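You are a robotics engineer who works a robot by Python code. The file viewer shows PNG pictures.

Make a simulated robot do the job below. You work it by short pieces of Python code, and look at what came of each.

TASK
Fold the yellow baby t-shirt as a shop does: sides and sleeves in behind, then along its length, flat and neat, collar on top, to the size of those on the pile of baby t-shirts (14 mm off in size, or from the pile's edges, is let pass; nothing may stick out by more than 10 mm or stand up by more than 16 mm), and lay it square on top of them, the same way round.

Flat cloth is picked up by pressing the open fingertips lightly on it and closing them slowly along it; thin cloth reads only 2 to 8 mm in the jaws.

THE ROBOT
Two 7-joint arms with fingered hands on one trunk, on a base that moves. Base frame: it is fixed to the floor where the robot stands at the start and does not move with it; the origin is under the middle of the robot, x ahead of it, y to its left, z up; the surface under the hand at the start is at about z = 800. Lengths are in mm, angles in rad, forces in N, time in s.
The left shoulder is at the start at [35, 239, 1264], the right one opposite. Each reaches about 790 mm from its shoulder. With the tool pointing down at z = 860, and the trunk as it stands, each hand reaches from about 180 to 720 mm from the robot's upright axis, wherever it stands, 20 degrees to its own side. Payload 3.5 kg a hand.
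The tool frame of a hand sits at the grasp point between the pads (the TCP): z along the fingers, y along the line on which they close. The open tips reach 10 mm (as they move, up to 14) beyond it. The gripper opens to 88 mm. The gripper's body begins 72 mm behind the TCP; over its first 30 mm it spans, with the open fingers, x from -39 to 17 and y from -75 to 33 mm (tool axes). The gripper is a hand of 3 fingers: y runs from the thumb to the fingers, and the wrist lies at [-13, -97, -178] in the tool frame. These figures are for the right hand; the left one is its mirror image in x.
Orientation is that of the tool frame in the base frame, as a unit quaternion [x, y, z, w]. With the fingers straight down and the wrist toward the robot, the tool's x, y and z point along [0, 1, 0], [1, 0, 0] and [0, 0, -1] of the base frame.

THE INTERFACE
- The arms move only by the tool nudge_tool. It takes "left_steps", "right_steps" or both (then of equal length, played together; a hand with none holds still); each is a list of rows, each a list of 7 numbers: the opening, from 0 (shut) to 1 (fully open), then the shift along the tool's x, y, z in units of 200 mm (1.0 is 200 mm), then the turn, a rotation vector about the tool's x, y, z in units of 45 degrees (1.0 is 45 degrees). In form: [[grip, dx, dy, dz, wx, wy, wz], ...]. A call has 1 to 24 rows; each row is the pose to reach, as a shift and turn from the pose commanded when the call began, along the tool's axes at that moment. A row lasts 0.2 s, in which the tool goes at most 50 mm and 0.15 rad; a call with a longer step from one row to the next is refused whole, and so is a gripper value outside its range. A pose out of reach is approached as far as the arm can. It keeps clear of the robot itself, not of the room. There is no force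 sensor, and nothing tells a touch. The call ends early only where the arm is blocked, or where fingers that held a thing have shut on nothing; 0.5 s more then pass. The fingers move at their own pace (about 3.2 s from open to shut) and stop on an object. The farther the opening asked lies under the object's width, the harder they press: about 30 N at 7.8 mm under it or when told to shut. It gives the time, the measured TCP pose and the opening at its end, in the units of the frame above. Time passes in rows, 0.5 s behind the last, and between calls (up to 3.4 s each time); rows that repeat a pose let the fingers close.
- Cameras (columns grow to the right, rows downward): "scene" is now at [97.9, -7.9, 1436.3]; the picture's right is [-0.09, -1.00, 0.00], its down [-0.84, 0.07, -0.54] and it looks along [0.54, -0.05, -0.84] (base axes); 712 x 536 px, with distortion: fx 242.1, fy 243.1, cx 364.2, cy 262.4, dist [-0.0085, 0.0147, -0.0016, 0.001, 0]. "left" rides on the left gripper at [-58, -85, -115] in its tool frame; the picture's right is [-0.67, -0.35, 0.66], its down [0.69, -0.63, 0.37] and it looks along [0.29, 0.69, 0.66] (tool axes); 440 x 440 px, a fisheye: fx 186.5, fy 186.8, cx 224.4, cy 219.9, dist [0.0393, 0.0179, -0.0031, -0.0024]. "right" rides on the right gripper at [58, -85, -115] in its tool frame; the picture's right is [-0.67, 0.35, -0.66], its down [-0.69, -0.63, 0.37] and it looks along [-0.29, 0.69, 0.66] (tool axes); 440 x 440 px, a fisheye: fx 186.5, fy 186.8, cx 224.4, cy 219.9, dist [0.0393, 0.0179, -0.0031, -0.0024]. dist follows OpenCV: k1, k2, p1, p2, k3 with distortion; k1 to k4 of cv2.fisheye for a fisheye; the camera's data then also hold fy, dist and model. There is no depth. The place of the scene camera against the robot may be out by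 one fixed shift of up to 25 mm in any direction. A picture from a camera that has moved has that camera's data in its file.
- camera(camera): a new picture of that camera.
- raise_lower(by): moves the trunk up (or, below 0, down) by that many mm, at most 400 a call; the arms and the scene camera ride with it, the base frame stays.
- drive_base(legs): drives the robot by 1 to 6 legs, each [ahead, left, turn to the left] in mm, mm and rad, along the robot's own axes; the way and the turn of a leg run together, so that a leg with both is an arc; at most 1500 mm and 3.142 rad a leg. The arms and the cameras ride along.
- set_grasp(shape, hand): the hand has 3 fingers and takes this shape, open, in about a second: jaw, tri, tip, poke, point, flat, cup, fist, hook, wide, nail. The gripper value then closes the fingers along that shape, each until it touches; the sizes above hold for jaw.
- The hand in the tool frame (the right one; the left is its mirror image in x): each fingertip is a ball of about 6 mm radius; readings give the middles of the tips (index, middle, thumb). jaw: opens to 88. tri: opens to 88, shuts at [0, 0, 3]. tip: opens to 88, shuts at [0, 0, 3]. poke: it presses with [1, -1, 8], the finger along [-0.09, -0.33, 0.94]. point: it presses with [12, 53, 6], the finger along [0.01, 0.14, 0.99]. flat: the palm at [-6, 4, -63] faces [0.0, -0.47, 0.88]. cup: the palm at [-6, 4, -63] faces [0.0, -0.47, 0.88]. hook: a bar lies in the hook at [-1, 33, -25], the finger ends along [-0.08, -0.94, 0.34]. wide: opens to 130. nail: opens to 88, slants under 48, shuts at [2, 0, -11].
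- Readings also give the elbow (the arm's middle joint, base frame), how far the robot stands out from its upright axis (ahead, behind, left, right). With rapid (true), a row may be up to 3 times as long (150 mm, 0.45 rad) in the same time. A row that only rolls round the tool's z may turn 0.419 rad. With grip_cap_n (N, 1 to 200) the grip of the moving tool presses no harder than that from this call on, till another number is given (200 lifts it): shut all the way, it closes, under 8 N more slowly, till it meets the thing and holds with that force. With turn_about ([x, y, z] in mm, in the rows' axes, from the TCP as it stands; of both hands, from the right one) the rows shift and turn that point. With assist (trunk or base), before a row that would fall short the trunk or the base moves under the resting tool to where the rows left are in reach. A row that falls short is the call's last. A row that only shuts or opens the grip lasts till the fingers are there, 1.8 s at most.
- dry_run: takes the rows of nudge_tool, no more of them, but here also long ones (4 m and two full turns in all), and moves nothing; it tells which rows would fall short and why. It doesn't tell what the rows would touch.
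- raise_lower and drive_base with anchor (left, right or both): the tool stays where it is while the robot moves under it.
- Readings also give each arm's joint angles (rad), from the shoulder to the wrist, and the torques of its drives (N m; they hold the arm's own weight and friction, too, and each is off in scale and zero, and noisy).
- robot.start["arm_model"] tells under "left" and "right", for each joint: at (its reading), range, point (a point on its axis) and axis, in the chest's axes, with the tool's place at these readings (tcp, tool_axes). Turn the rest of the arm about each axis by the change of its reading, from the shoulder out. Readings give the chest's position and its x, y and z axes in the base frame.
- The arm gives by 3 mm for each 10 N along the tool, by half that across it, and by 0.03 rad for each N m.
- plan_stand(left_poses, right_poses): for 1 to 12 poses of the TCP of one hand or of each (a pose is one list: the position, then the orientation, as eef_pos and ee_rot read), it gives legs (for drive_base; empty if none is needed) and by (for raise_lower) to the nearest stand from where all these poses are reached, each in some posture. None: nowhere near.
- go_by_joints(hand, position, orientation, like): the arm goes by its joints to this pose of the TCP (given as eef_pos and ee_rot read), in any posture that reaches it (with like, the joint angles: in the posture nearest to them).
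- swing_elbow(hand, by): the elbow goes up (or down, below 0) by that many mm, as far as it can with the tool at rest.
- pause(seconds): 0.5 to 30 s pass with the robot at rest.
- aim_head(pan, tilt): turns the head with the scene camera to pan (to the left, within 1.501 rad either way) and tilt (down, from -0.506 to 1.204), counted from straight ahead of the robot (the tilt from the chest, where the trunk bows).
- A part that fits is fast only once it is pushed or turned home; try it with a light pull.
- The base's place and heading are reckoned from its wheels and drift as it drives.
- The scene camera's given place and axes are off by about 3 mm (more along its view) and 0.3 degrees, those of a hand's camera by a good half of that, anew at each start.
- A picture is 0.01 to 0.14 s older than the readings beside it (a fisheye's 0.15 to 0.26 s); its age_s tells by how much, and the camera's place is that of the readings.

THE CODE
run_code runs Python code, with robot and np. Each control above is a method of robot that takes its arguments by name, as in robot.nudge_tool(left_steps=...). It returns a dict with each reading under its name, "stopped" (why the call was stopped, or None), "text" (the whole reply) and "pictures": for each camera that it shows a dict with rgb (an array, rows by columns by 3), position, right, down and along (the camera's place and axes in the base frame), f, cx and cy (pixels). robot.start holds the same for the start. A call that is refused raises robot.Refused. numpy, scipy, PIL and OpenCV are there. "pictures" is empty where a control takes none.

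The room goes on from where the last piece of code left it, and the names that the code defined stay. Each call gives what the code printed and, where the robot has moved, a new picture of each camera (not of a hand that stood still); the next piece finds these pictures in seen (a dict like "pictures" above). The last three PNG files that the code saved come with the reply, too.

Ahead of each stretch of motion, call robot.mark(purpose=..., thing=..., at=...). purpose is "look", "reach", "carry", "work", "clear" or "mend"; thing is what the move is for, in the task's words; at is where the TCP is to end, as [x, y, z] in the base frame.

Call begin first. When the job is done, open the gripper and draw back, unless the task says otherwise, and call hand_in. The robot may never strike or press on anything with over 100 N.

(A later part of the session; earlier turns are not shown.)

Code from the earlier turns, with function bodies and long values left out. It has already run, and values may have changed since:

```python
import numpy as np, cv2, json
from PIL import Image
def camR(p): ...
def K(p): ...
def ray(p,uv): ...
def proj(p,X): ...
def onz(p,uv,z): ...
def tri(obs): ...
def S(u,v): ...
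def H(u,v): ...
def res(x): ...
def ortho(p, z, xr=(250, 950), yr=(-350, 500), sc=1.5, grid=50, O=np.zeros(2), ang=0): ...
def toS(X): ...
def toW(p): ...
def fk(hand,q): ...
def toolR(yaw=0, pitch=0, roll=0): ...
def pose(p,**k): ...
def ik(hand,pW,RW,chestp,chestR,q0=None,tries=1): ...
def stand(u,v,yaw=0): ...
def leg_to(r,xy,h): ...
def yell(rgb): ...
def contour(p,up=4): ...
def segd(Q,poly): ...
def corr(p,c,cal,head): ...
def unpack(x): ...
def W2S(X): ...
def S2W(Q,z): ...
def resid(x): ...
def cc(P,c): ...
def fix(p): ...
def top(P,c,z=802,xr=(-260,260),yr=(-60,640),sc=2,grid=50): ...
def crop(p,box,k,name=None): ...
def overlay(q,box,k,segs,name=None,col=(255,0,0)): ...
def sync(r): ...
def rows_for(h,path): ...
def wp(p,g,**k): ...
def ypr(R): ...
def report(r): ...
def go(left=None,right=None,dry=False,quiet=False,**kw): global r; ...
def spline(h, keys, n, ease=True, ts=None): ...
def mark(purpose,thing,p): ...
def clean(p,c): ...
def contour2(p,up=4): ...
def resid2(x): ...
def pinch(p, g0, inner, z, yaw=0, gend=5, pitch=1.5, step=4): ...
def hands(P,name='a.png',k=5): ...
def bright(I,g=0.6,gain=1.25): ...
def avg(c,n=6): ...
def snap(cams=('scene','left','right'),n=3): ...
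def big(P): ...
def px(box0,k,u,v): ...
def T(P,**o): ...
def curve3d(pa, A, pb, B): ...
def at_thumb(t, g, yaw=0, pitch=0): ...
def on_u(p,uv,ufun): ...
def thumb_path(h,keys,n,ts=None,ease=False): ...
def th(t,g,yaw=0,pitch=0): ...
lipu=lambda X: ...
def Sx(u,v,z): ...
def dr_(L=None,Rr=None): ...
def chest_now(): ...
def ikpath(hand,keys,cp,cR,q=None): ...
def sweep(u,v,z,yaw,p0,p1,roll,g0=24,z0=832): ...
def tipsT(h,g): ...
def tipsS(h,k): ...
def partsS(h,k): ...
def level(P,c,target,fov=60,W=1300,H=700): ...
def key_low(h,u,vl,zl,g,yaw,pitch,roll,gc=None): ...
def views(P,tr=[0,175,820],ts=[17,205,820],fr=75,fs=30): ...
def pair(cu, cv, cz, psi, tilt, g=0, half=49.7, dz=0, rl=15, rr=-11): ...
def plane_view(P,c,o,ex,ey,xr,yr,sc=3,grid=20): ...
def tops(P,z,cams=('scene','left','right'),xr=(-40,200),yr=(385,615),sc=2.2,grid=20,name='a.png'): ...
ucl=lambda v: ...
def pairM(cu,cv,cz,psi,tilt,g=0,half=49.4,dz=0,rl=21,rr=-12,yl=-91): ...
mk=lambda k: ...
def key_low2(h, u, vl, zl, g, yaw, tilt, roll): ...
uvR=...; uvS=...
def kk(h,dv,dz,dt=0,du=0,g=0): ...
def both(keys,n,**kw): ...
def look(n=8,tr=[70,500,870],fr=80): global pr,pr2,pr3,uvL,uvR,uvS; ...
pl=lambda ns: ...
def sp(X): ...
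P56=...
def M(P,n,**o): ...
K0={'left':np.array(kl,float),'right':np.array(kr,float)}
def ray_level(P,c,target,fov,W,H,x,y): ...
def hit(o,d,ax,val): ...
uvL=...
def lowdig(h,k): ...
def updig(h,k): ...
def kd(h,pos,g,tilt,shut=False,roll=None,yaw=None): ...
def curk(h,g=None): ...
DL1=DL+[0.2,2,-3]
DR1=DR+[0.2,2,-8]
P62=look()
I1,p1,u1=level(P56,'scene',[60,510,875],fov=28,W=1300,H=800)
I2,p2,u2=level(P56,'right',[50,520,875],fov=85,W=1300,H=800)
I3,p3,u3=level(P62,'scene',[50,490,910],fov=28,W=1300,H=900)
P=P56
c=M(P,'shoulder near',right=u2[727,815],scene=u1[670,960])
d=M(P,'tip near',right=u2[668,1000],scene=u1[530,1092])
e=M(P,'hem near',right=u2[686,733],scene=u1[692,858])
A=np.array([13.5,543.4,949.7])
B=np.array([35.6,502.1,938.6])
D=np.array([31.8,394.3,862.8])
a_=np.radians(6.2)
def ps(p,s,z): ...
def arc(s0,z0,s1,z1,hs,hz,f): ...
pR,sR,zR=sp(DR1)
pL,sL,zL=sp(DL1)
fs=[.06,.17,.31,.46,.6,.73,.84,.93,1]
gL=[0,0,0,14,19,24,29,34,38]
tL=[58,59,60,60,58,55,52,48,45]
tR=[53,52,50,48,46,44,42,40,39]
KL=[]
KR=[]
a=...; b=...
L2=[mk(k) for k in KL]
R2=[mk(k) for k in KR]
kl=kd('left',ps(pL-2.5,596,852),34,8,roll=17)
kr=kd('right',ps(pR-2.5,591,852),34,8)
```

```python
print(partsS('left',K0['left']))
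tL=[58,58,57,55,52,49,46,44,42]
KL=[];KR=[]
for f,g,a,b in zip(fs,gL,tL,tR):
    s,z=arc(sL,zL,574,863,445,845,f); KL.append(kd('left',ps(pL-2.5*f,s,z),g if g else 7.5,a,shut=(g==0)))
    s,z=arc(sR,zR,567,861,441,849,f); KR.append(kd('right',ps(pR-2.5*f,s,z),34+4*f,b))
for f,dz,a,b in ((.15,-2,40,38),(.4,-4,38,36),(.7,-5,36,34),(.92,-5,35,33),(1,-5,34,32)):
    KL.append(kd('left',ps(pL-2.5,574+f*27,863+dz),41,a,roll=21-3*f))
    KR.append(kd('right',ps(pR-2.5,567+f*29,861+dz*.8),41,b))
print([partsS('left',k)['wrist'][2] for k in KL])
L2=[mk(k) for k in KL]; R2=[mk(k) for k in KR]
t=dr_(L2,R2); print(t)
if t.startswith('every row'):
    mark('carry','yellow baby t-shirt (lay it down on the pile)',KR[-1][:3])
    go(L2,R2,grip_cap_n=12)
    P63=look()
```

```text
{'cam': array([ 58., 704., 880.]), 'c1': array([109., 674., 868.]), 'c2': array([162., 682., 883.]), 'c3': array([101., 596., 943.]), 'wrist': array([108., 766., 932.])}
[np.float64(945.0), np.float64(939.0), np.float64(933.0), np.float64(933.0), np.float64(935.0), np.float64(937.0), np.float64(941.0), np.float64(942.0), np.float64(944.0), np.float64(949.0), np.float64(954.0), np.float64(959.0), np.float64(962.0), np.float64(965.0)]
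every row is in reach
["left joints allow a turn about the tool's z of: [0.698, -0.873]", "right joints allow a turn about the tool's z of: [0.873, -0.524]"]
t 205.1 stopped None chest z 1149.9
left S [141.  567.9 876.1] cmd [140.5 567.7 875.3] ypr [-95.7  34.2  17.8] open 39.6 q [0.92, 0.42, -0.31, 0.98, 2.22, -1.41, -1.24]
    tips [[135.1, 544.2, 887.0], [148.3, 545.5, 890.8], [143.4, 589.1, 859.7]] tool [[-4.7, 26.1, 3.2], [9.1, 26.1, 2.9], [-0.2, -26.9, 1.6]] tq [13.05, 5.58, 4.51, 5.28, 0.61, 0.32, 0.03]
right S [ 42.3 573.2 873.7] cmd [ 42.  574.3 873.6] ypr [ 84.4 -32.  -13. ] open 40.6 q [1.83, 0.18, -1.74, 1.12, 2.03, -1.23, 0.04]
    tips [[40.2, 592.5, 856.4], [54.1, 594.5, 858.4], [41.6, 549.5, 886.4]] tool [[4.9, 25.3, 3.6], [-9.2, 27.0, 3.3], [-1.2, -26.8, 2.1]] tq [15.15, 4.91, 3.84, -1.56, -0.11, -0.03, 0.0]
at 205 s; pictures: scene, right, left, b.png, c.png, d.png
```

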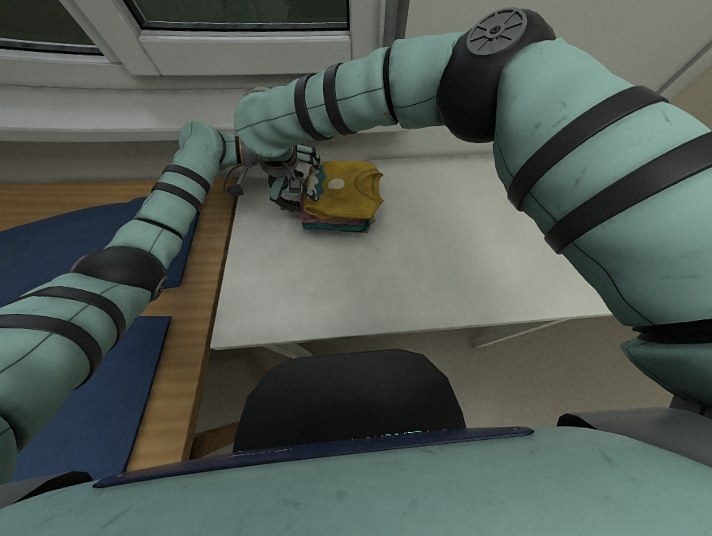

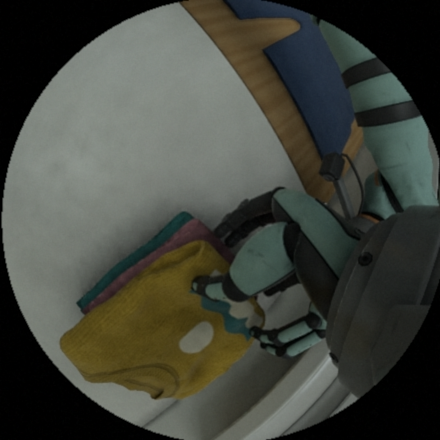

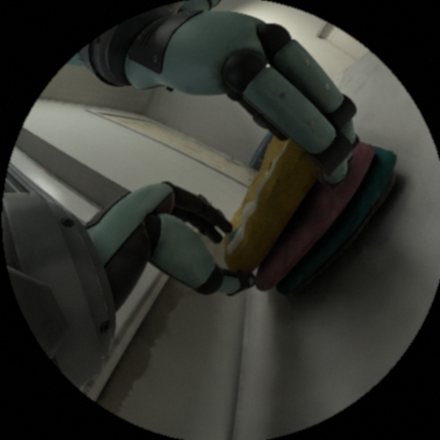

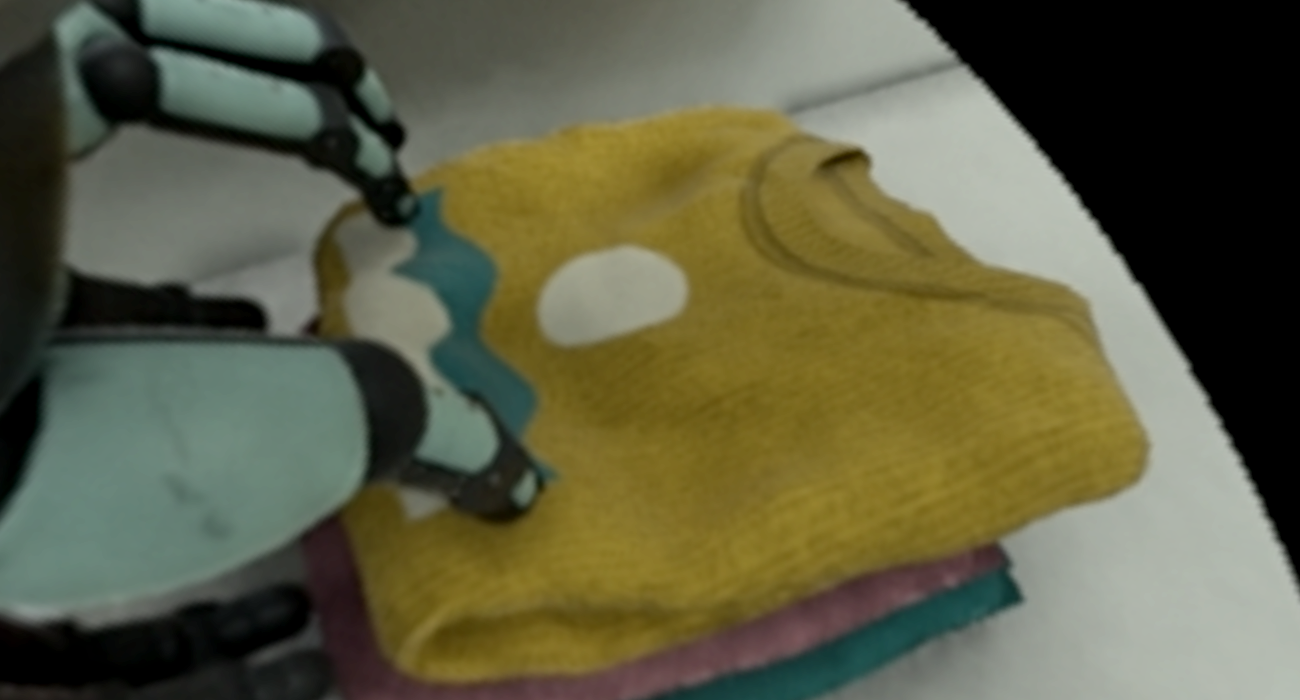

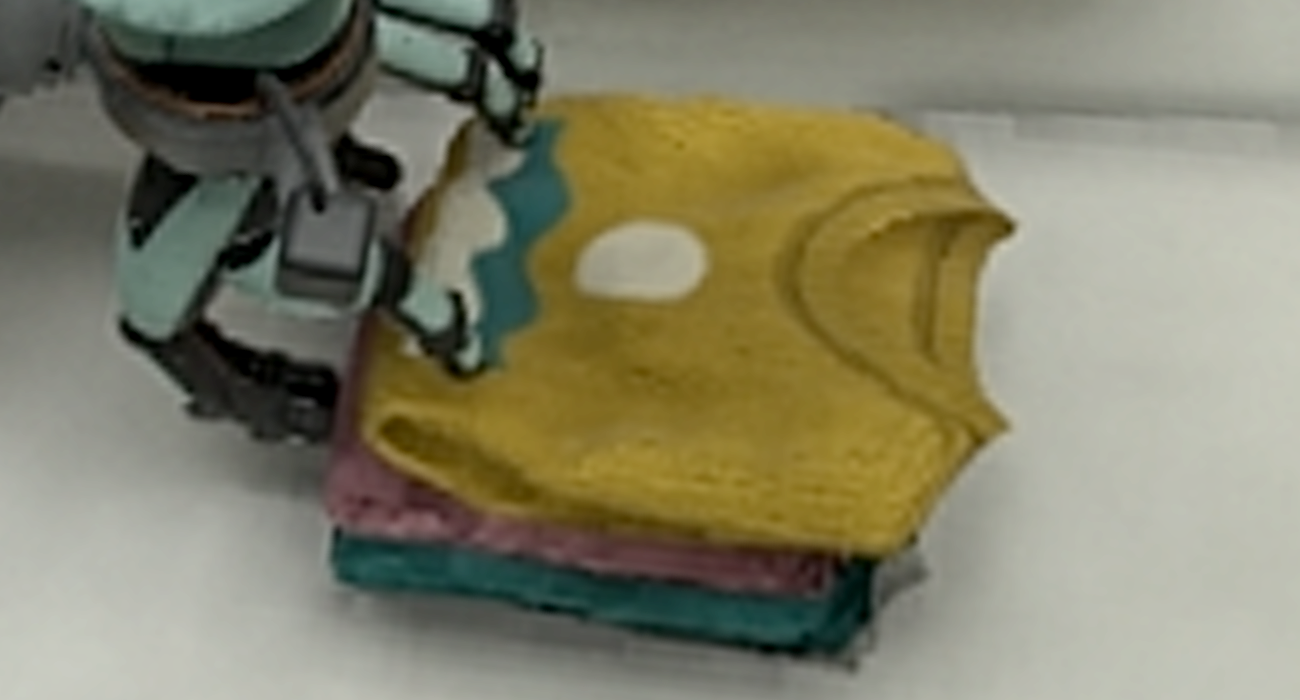

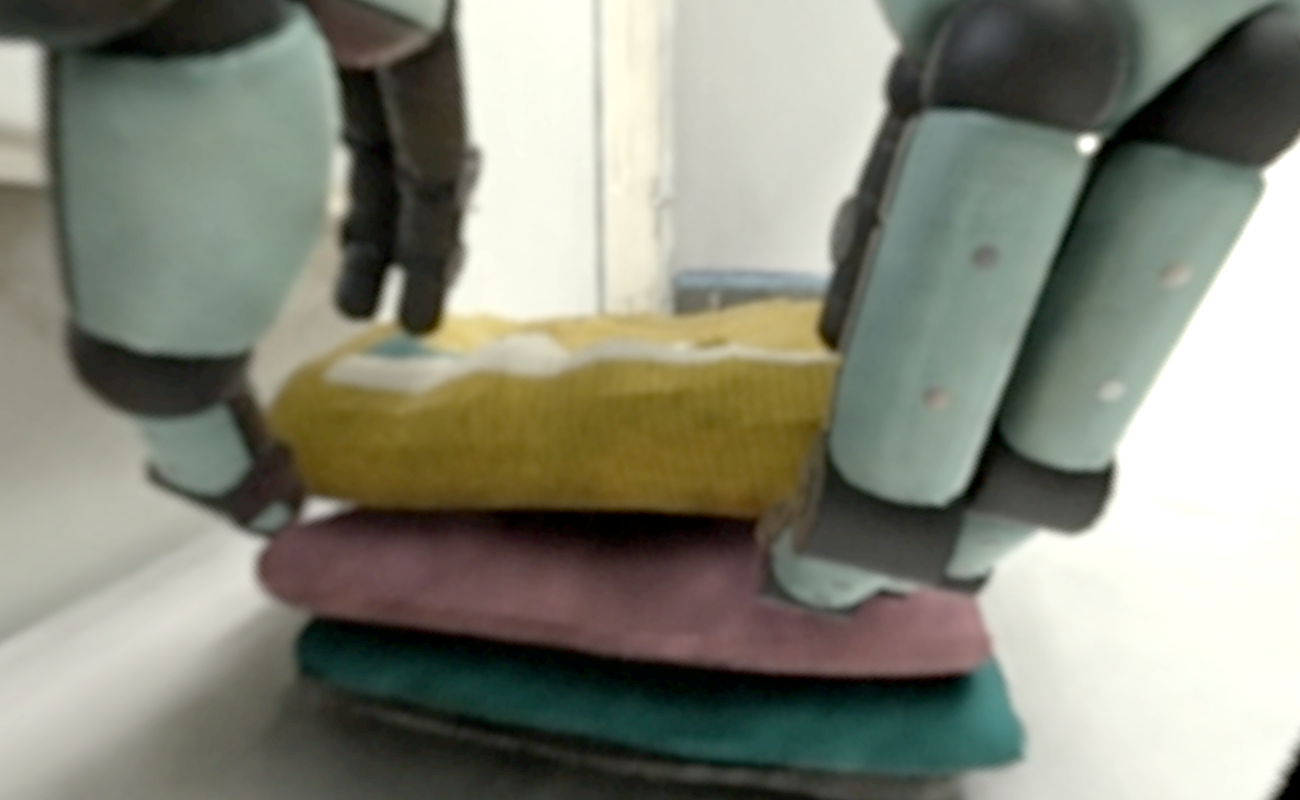

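```python
P=P63
M(P,'fold near corner',right=uvR[660,392],scene=uvS[432,365])
M(P,'tip near',right=uvR[298,1088],scene=uvS[428,1010])
M(P,'tip far',right=uvR[155,868],scene=uvS[226,1017])
M(P,'shoulder near',right=uvR[470,1145],scene=uvS[555,895])
M(P,'teal near tip',right=uvR[476,557],scene=uvS[368,505])
M(P,'white near corner',right=uvR[520,409],scene=uvS[354,402])
M(P,'teal far tip',right=uvR[188,442],scene=uvS[120,567])
M(P,'white far corner',right=uvR[232,337],left=uvL[380,326])
M(P,'neck low',right=uvR[215,742],scene=uvS[280,782])
I1,p1,u1=level(P,'scene',[60,505,865],fov=28,W=1300,H=800); Image.fromarray(np.asarray(bright(I1,.55,1.6))).save('a.png')
I2,p2,u2=level(P,'right',[50,515,865],fov=100,W=1300,H=900); Image.fromarray(np.asarray(bright(I2,.55,1.6))).save('b.png')
tops(P,868,cams=('scene','right'),xr=(-40,200),yr=(370,640),name='c.png')
```

```text
fold near corner [ 23.8 575.7 873.4] pile frame [-38.5 574.9 873.4] err 0.9
tip near [ 29.2 399.8 876.8] pile frame [-14.1 400.6 876.8] err 0.9
tip far [121.7 388.9 864. ] pile frame [ 79.  399.8 864. ] err 0.9
shoulder near [-12.4 432.  875.3] pile frame [-59.  428.1 875.3] err 0.7
teal near tip [ 35.3 538.2 888.2] pile frame [-23.1 538.8 888.2] err 0.4
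white near corner [ 31.4 564.5 897.8] pile frame [-29.8 564.6 897.8] err 0.8
teal far tip [137.9 527.9 886.7] pile frame [ 80.1 539.7 886.7] err 1.9
white far corner [152.8 555.5 872.1] pile frame [ 91.9 568.8 872.1] err 1.6
neck low [ 85.  462.6 882.1] pile frame [ 34.6 469.1 882.1] err 3.6
at 205 s; pictures: a.png, b.png, c.png
```

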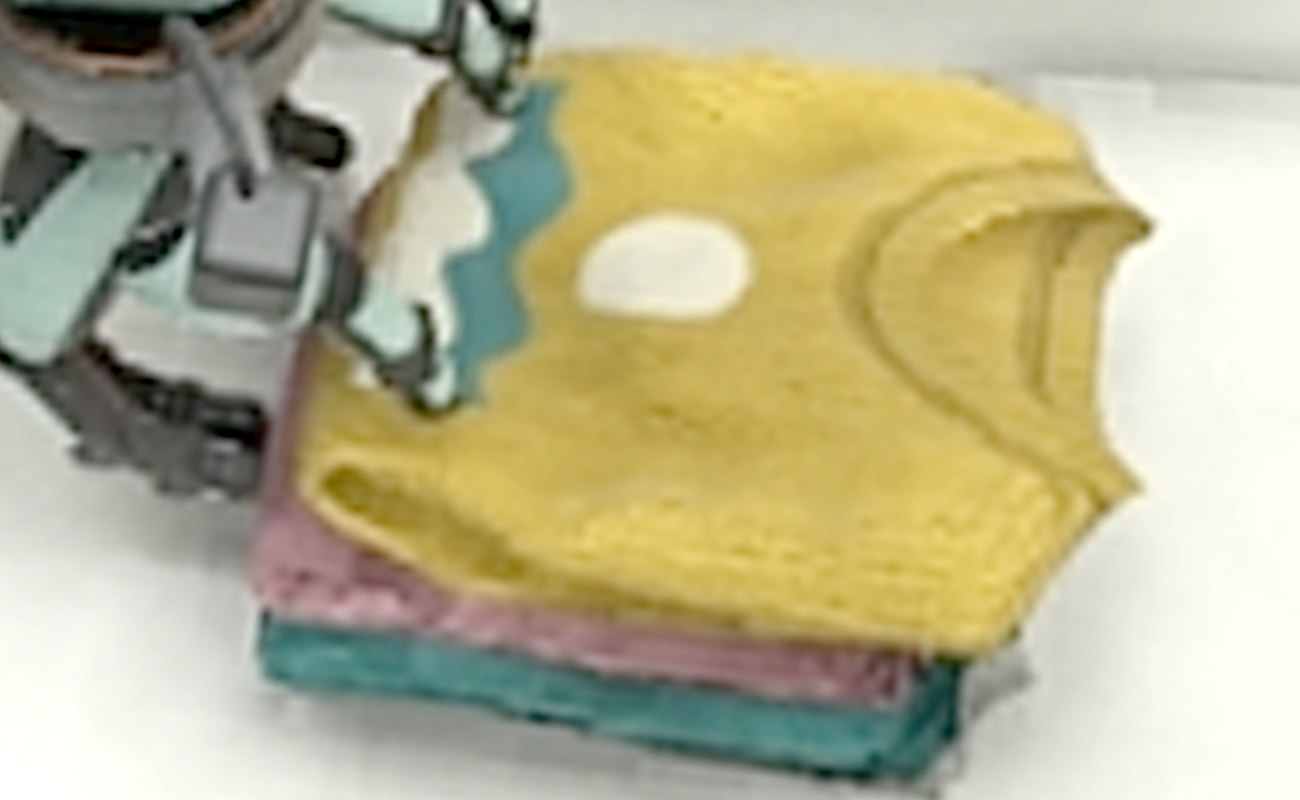

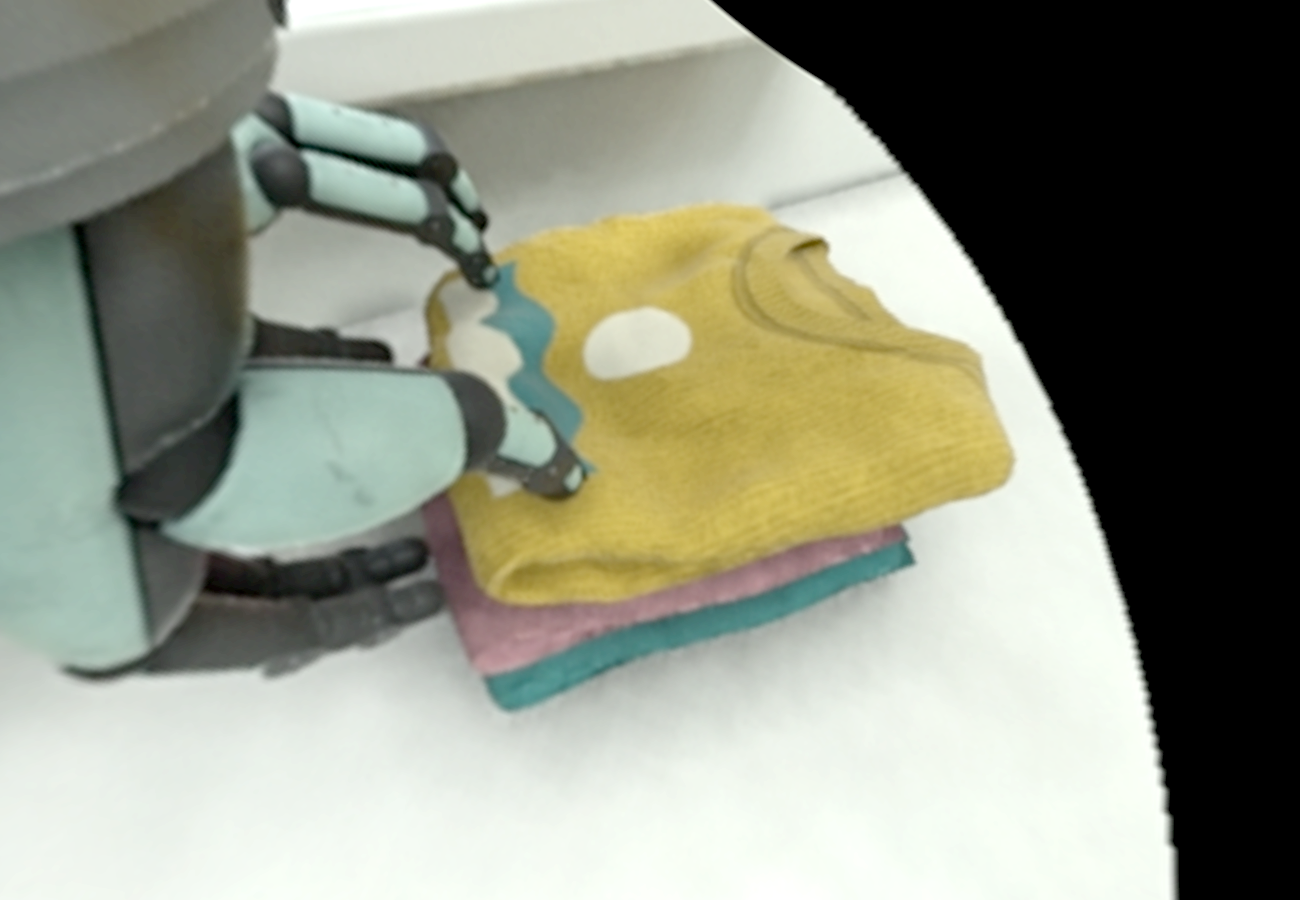

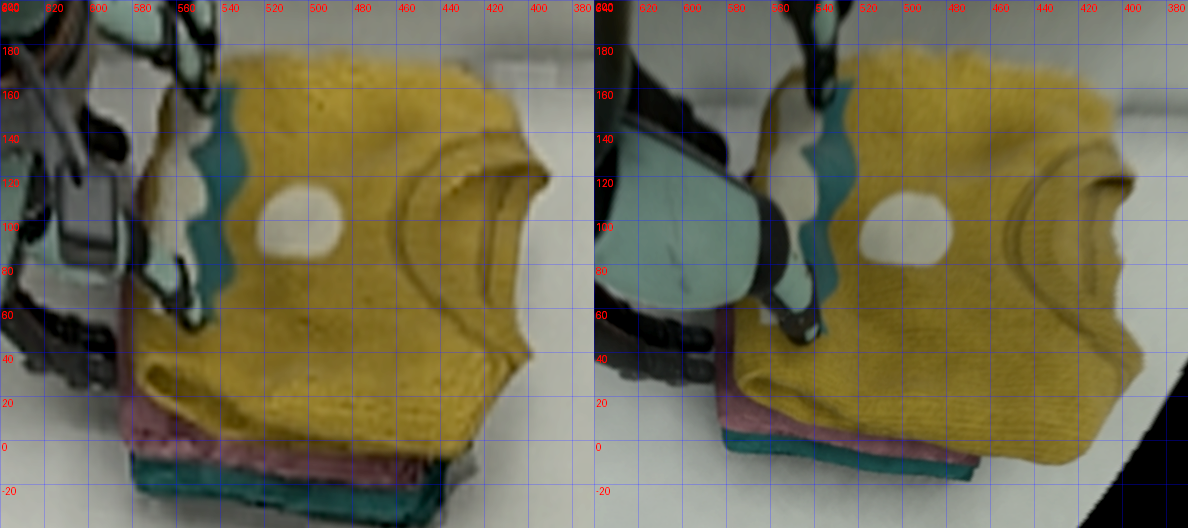

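```python
def k2(h,p,low,up,roll=None):
    # low, up: (s,z) of the lower (fold side) and the upper digit
    d=np.array(low,float)-np.array(up,float); g=np.hypot(*d)-12.5; tilt=np.degrees(np.arctan2(-d[1],d[0]))
    k=kd(h,ps(p,*low),g,tilt,roll=roll)
    for _ in range(4):
        e=sp(updig(h,k))[1:]; dd=np.array(low,float)-e
        g+=np.hypot(*d)-np.hypot(*dd); tilt+=np.degrees(np.arctan2(-d[1],d[0])-np.arctan2(-dd[1],dd[0]))
        k=kd(h,ps(p,*low),g,tilt,roll=roll)
    return k
pl,pr_=pL-2.5,pR-2.5
SL=[((601,858),(551,892)),((601,858),(545,893)),((601,858),(540,888)),((601,857),(537,880)),((601,857),(537,874)),((602,857),(542,871)),((603,857),(548,870))]
SR=[((596,857),(546,889)),((596,857),(540,890)),((596,857),(535,886)),((596,857),(532,879)),((596,857),(532,873)),((597,857),(537,870)),((599,857),(544,869))]
KL=[k2('left',pl,a,b,roll=17) for a,b in SL]; KR=[k2('right',pr_,a,b) for a,b in SR]
for a,b in zip(KL,KR): print(np.round(a,1),np.round(b,1))
L3=[mk(k) for k in KL]; R3=[mk(k) for k in KR]
t=dr_(L3,R3); print(t)
if t.startswith('every row'):
    mark('work','yellow baby t-shirt (draw the top half toward the fold)',KR[-1][:3])
    go(L3,R3,grip_cap_n=12)
    P64=look()
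```

```text
[140.3 565.1 877.6  47.8 -95.6  34.8  17. ] [ 41.8 571.8 875.1  46.7  84.5 -31.8 -13. ]
[140.  562.1 878.2  53.4 -95.6  32.6  17. ] [ 41.5 568.8 875.6  52.3  84.5 -29.8 -13. ]
[139.7 559.3 875.7  55.3 -95.6  26.7  17. ] [ 41.2 566.1 873.8  54.8  84.5 -24.8 -13. ]
[139.5 557.5 871.3  55.3 -95.6  20.4  17. ] [ 41.1 564.3 870.5  55.   84.5 -18.3 -13. ]
[139.5 557.3 868.3  53.6 -95.6  15.4  17. ] [ 41.  564.1 867.6  53.3  84.5 -13.4 -13. ]
[139.8 560.2 866.8  49.  -95.6  13.7  17. ] [ 41.3 567.  866.2  48.7  84.5 -11.5 -13. ]
[140.2 563.7 866.3  43.9 -95.6  14.   17. ] [ 41.8 571.5 865.7  43.6  84.5 -11.5 -13. ]
every row is in reach
["left joints allow a turn about the tool's z of: [0.873, -1.571]", "right joints allow a turn about the tool's z of: [2.094, -1.047]"]
t 207.0 stopped None chest z 1149.9
left S [140.4 564.8 867. ] cmd [140.2 563.7 866.3] ypr [-95.7  14.   17.1] open 41.9 q [1.0, 0.48, -0.51, 1.11, 1.94, -1.36, -1.0]
    tips [[134.1, 538.0, 869.4], [146.9, 536.5, 873.6], [143.9, 588.8, 858.1]] tool [[-4.7, 27.0, 3.0], [8.8, 28.3, 3.0], [0.2, -25.7, 3.0]] tq [14.04, 4.44, 5.46, 4.45, 0.52, 0.31, 0.01]
right S [ 41.3 571.3 865.6] cmd [ 41.8 571.5 865.7] ypr [ 84.4 -11.4 -13. ] open 41.6 q [1.71, 0.43, -1.66, 1.41, 1.73, -0.84, 0.04]
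    tips [[39.9, 596.9, 856.5], [52.8, 597.3, 859.0], [39.3, 544.8, 868.9]] tool [[4.7, 26.6, 2.9], [-8.4, 27.7, 3.1], [-0.1, -26.7, 2.1]] tq [15.48, 4.38, 4.89, -0.51, -0.08, 0.16, 0.0]
at 207 s; pictures: scene, right, left, b.png, c.png, d.png
```

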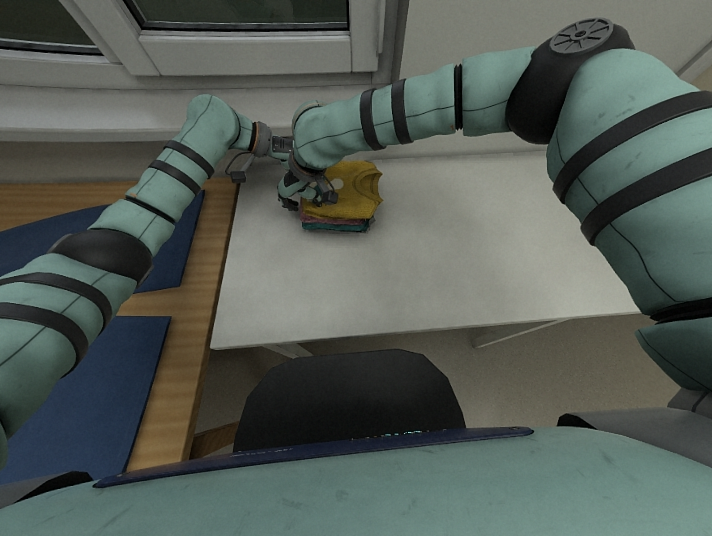

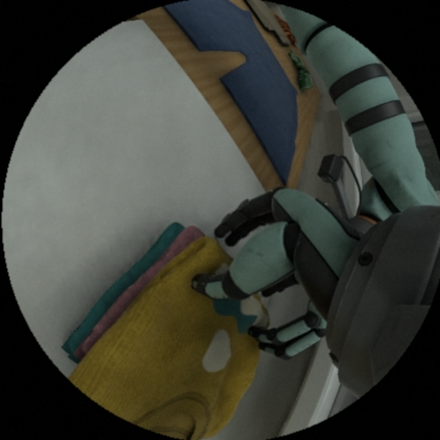

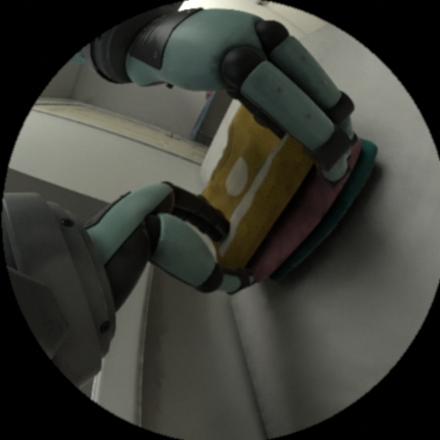

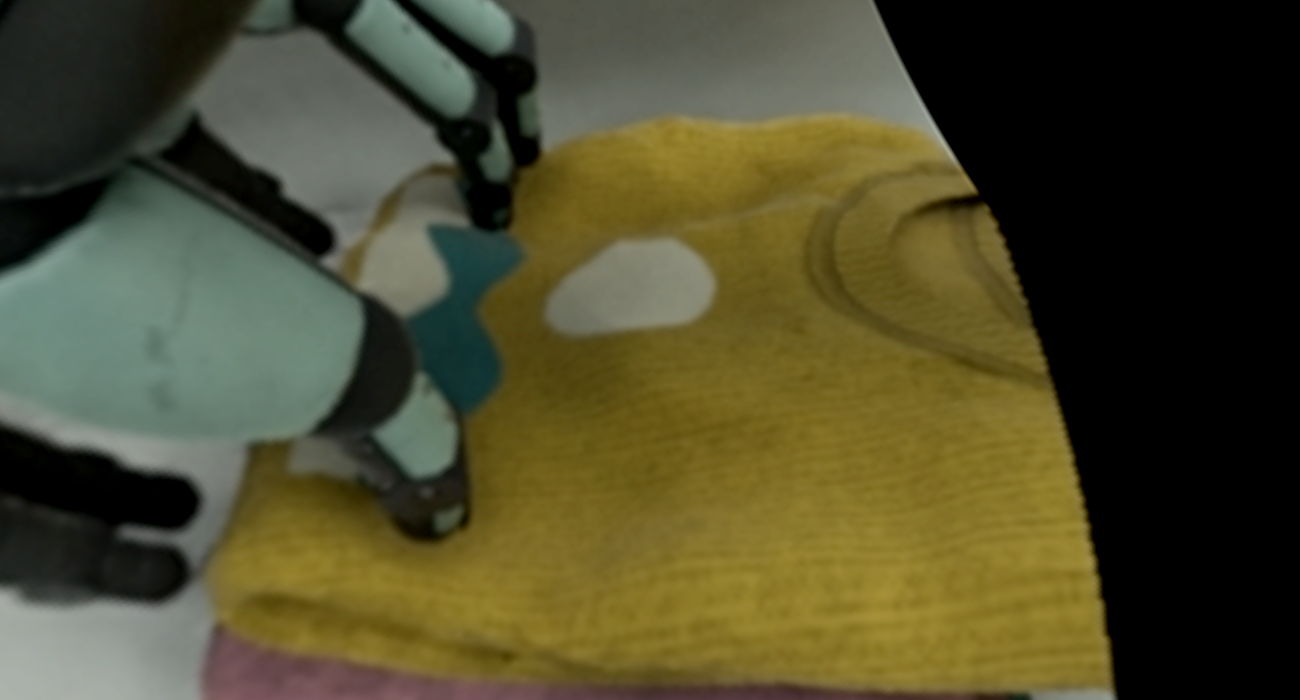

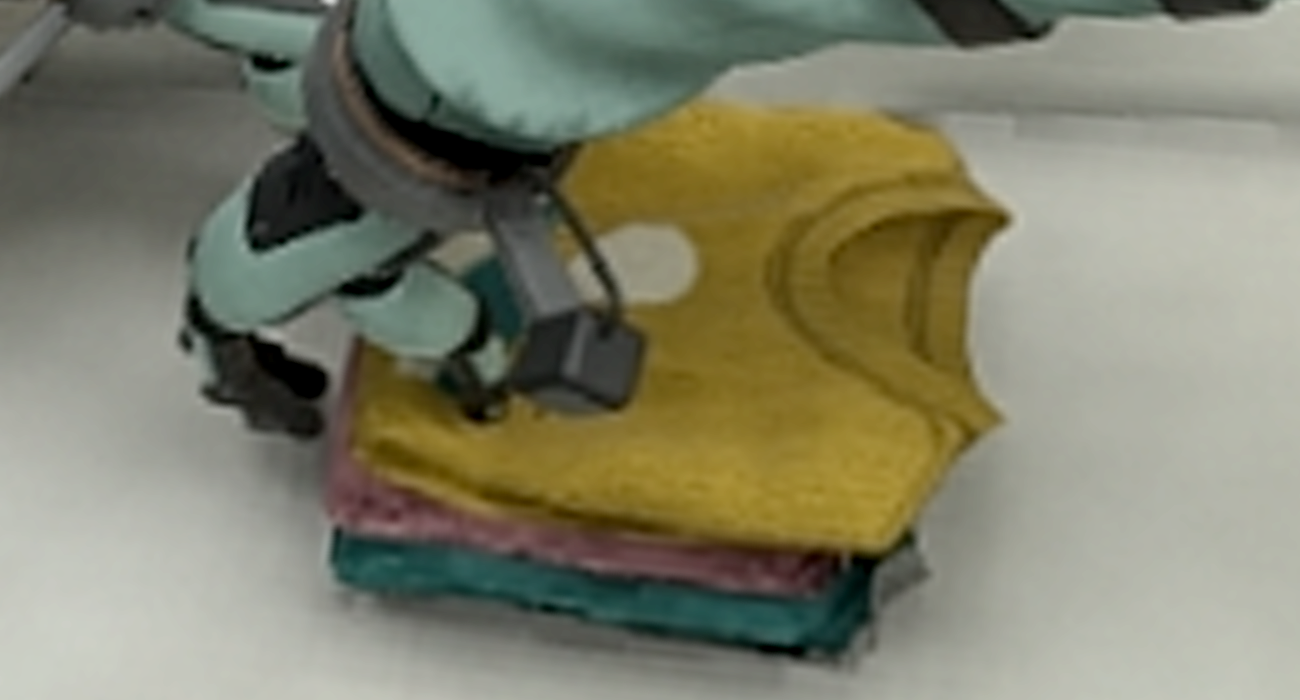

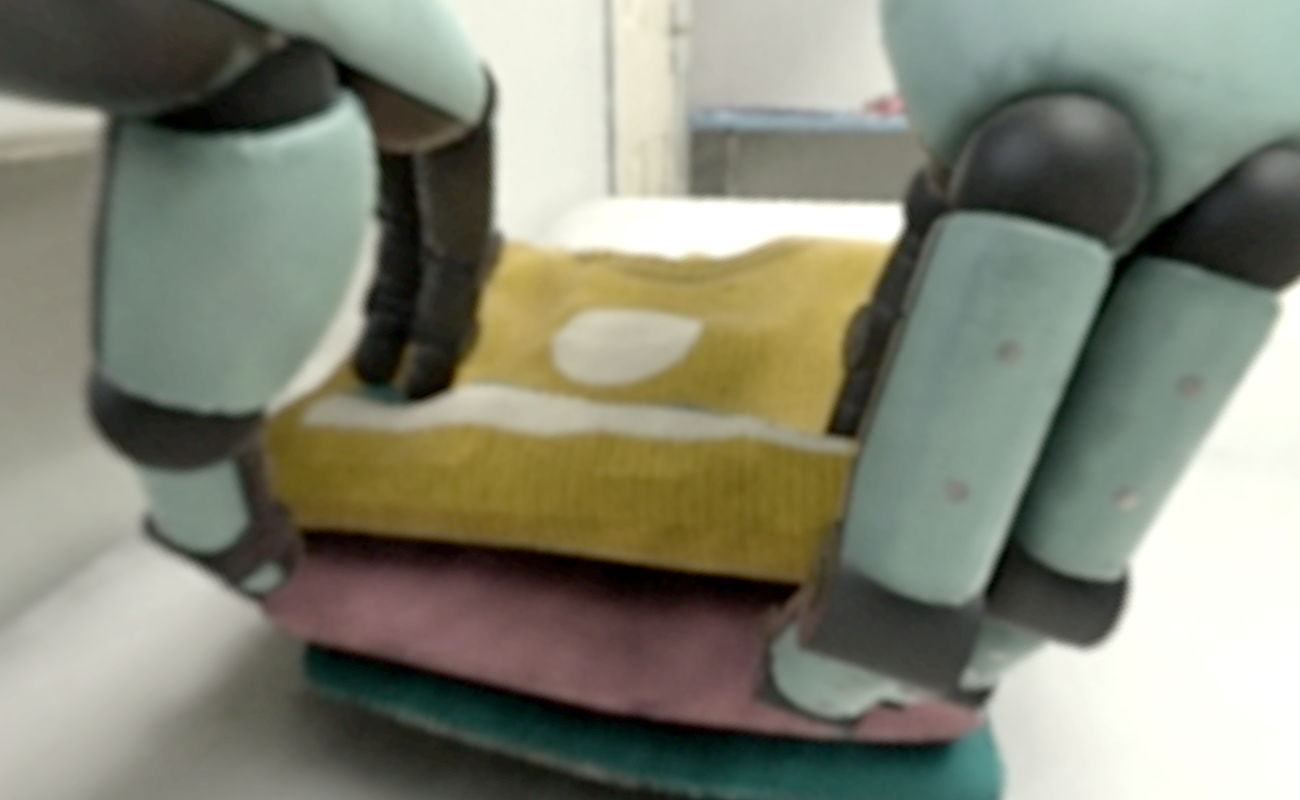

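```python
P=P64
M(P,'fold near corner',right=uvR[595,212],scene=uvS[450,353])
M(P,'white near corner',right=uvR[472,288],scene=uvS[373,397])
M(P,'white far corner',right=uvR[178,425],left=uvL[424,301])
M(P,'circle -v end',right=uvR[287,716],scene=uvS[265,698])
def ray_at(P,c,uv,z):
    p=fix(cc(P,c)); 
    return None
W=[]
for Pp in (P63,P64):
    I1,p1,u1=level(Pp,'scene',[30,505,860],fov=27,W=1400,H=520); W.append(np.asarray(bright(I1,.55,1.5)))
Image.fromarray(np.vstack(W)).save('a.png')
I2,p2,u2=level(P,'right',[20,515,855],fov=100,W=1300,H=700); Image.fromarray(np.asarray(bright(I2,.55,1.6))).save('b.png')
```

```text
fold near corner [ 30.8 582.7 856.8] pile frame [-32.3 582.6 856.8] err 0.3
white near corner [ 52.6 572.2 864.1] pile frame [ -9.5 574.6 864.1] err 0.9
white far corner [157.6 554.6 865.4] pile frame [ 96.8 568.4 865.4] err 0.7
circle -v end [ 85.  485.1 877.1] pile frame [ 32.1 491.5 877.1] err 4.0
at 207 s; pictures: a.png, b.png
```

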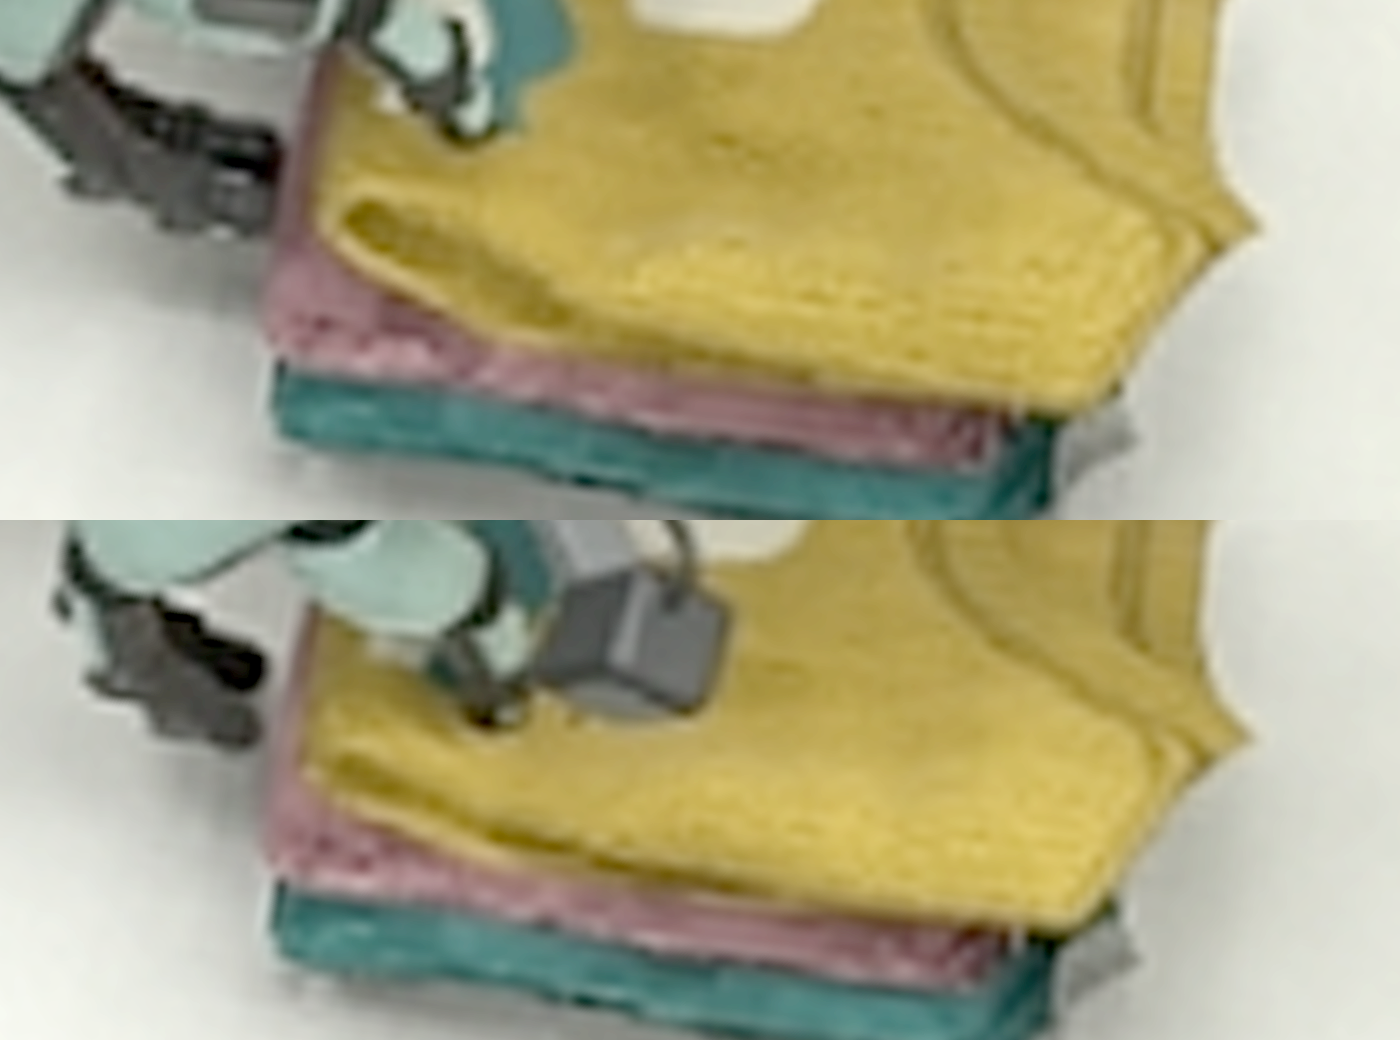

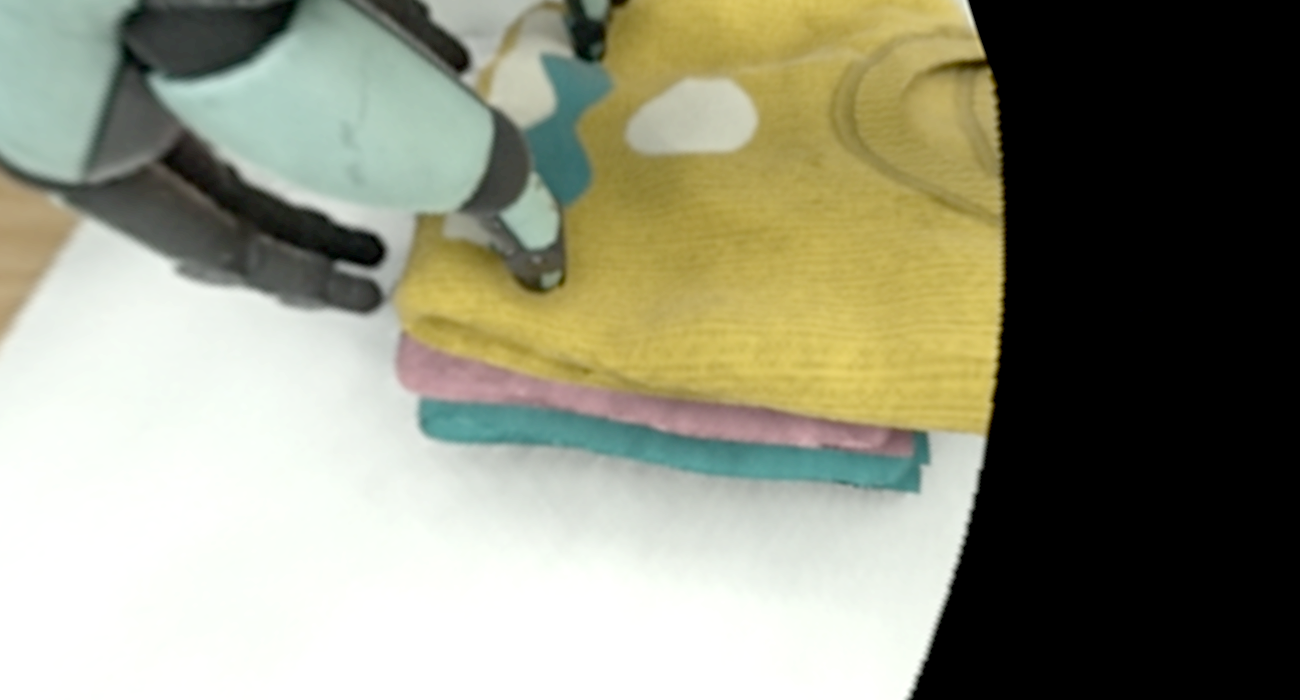

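```python
SL=[((604,857),(551,868)),((605,857),(556,867)),((606,857),(561,866.5)),((607,857),(566,866))]
SR=[((600,857),(547,867)),((602,857),(552,865.5)),((604,857),(557,865)),((605,857),(562,864.5))]
KL=[k2('left',pl,a,b,roll=17) for a,b in SL]; KR=[k2('right',pr_,a,b) for a,b in SR]
for a,b in zip(KL,KR): print(np.round(a,1),np.round(b,1))
L3=[mk(k) for k in KL]; R3=[mk(k) for k in KR]
t=dr_(L3,R3); print(t)
if t.startswith('every row'):
    mark('work','yellow baby t-shirt (draw the top half toward the fold)',KR[-1][:3])
    go(L3,R3,grip_cap_n=12)
    P65=look()
    W=[]
    for Pp in (P64,P65):
        I1,p1,u1=level(Pp,'scene',[45,505,860],fov=29,W=1400,H=600); W.append(np.asarray(bright(I1,.55,1.5)))
    Image.fromarray(np.vstack(W)).save('c.png')
    I2,p2,u2=level(P65,'right',[30,525,855],fov=100,W=1300,H=700); Image.fromarray(np.asarray(bright(I2,.55,1.6))).save('b.png')
```

```text
[140.4 565.6 865.3  41.5 -95.6  12.4  17. ] [ 42.  573.4 864.7  41.2  84.5  -9.9 -13. ]
[140.7 568.6 864.8  37.3 -95.6  12.3  17. ] [ 42.3 576.9 864.   38.   84.5  -8.8 -13. ]
[141.  571.6 864.5  33.3 -95.6  12.7  17. ] [ 42.7 580.3 863.7  34.9  84.5  -8.7 -13. ]
[141.3 574.6 864.3  29.3 -95.6  13.3  17. ] [ 43.  583.3 863.5  30.9  84.5  -8.9 -13. ]
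every row is in reach
["left joints allow a turn about the tool's z of: [0.873, -1.571]", "right joints allow a turn about the tool's z of: [2.094, -1.047]"]
t 208.5 stopped None chest z 1149.9
left S [141.4 575.1 865. ] cmd [141.3 574.6 864.3] ypr [-95.7  13.   16.9] open 30.4 q [1.0, 0.5, -0.51, 1.11, 1.94, -1.37, -1.01]
    tips [[135.2, 553.8, 865.6], [148.8, 553.1, 869.9], [143.4, 593.0, 858.9]] tool [[-5.1, 21.4, 3.0], [9.1, 21.7, 2.8], [-0.3, -18.9, 1.9]] tq [13.88, 4.79, 5.31, 4.41, 0.46, 0.35, 0.03]
right S [ 43.2 582.1 863.4] cmd [ 43.  583.3 863.5] ypr [ 84.5  -8.9 -12.7] open 30.7 q [1.69, 0.42, -1.64, 1.39, 1.7, -0.8, 0.03]
    tips [[41.1, 601.8, 856.4], [53.9, 603.7, 858.8], [42.1, 562.4, 865.2]] tool [[4.8, 20.3, 2.9], [-8.1, 23.0, 2.9], [-0.5, -19.7, 1.4]] tq [15.69, 4.43, 4.53, -0.44, -0.14, 0.21, 0.02]
at 209 s; pictures: scene, right, left, d.png, c.png, b.png
```

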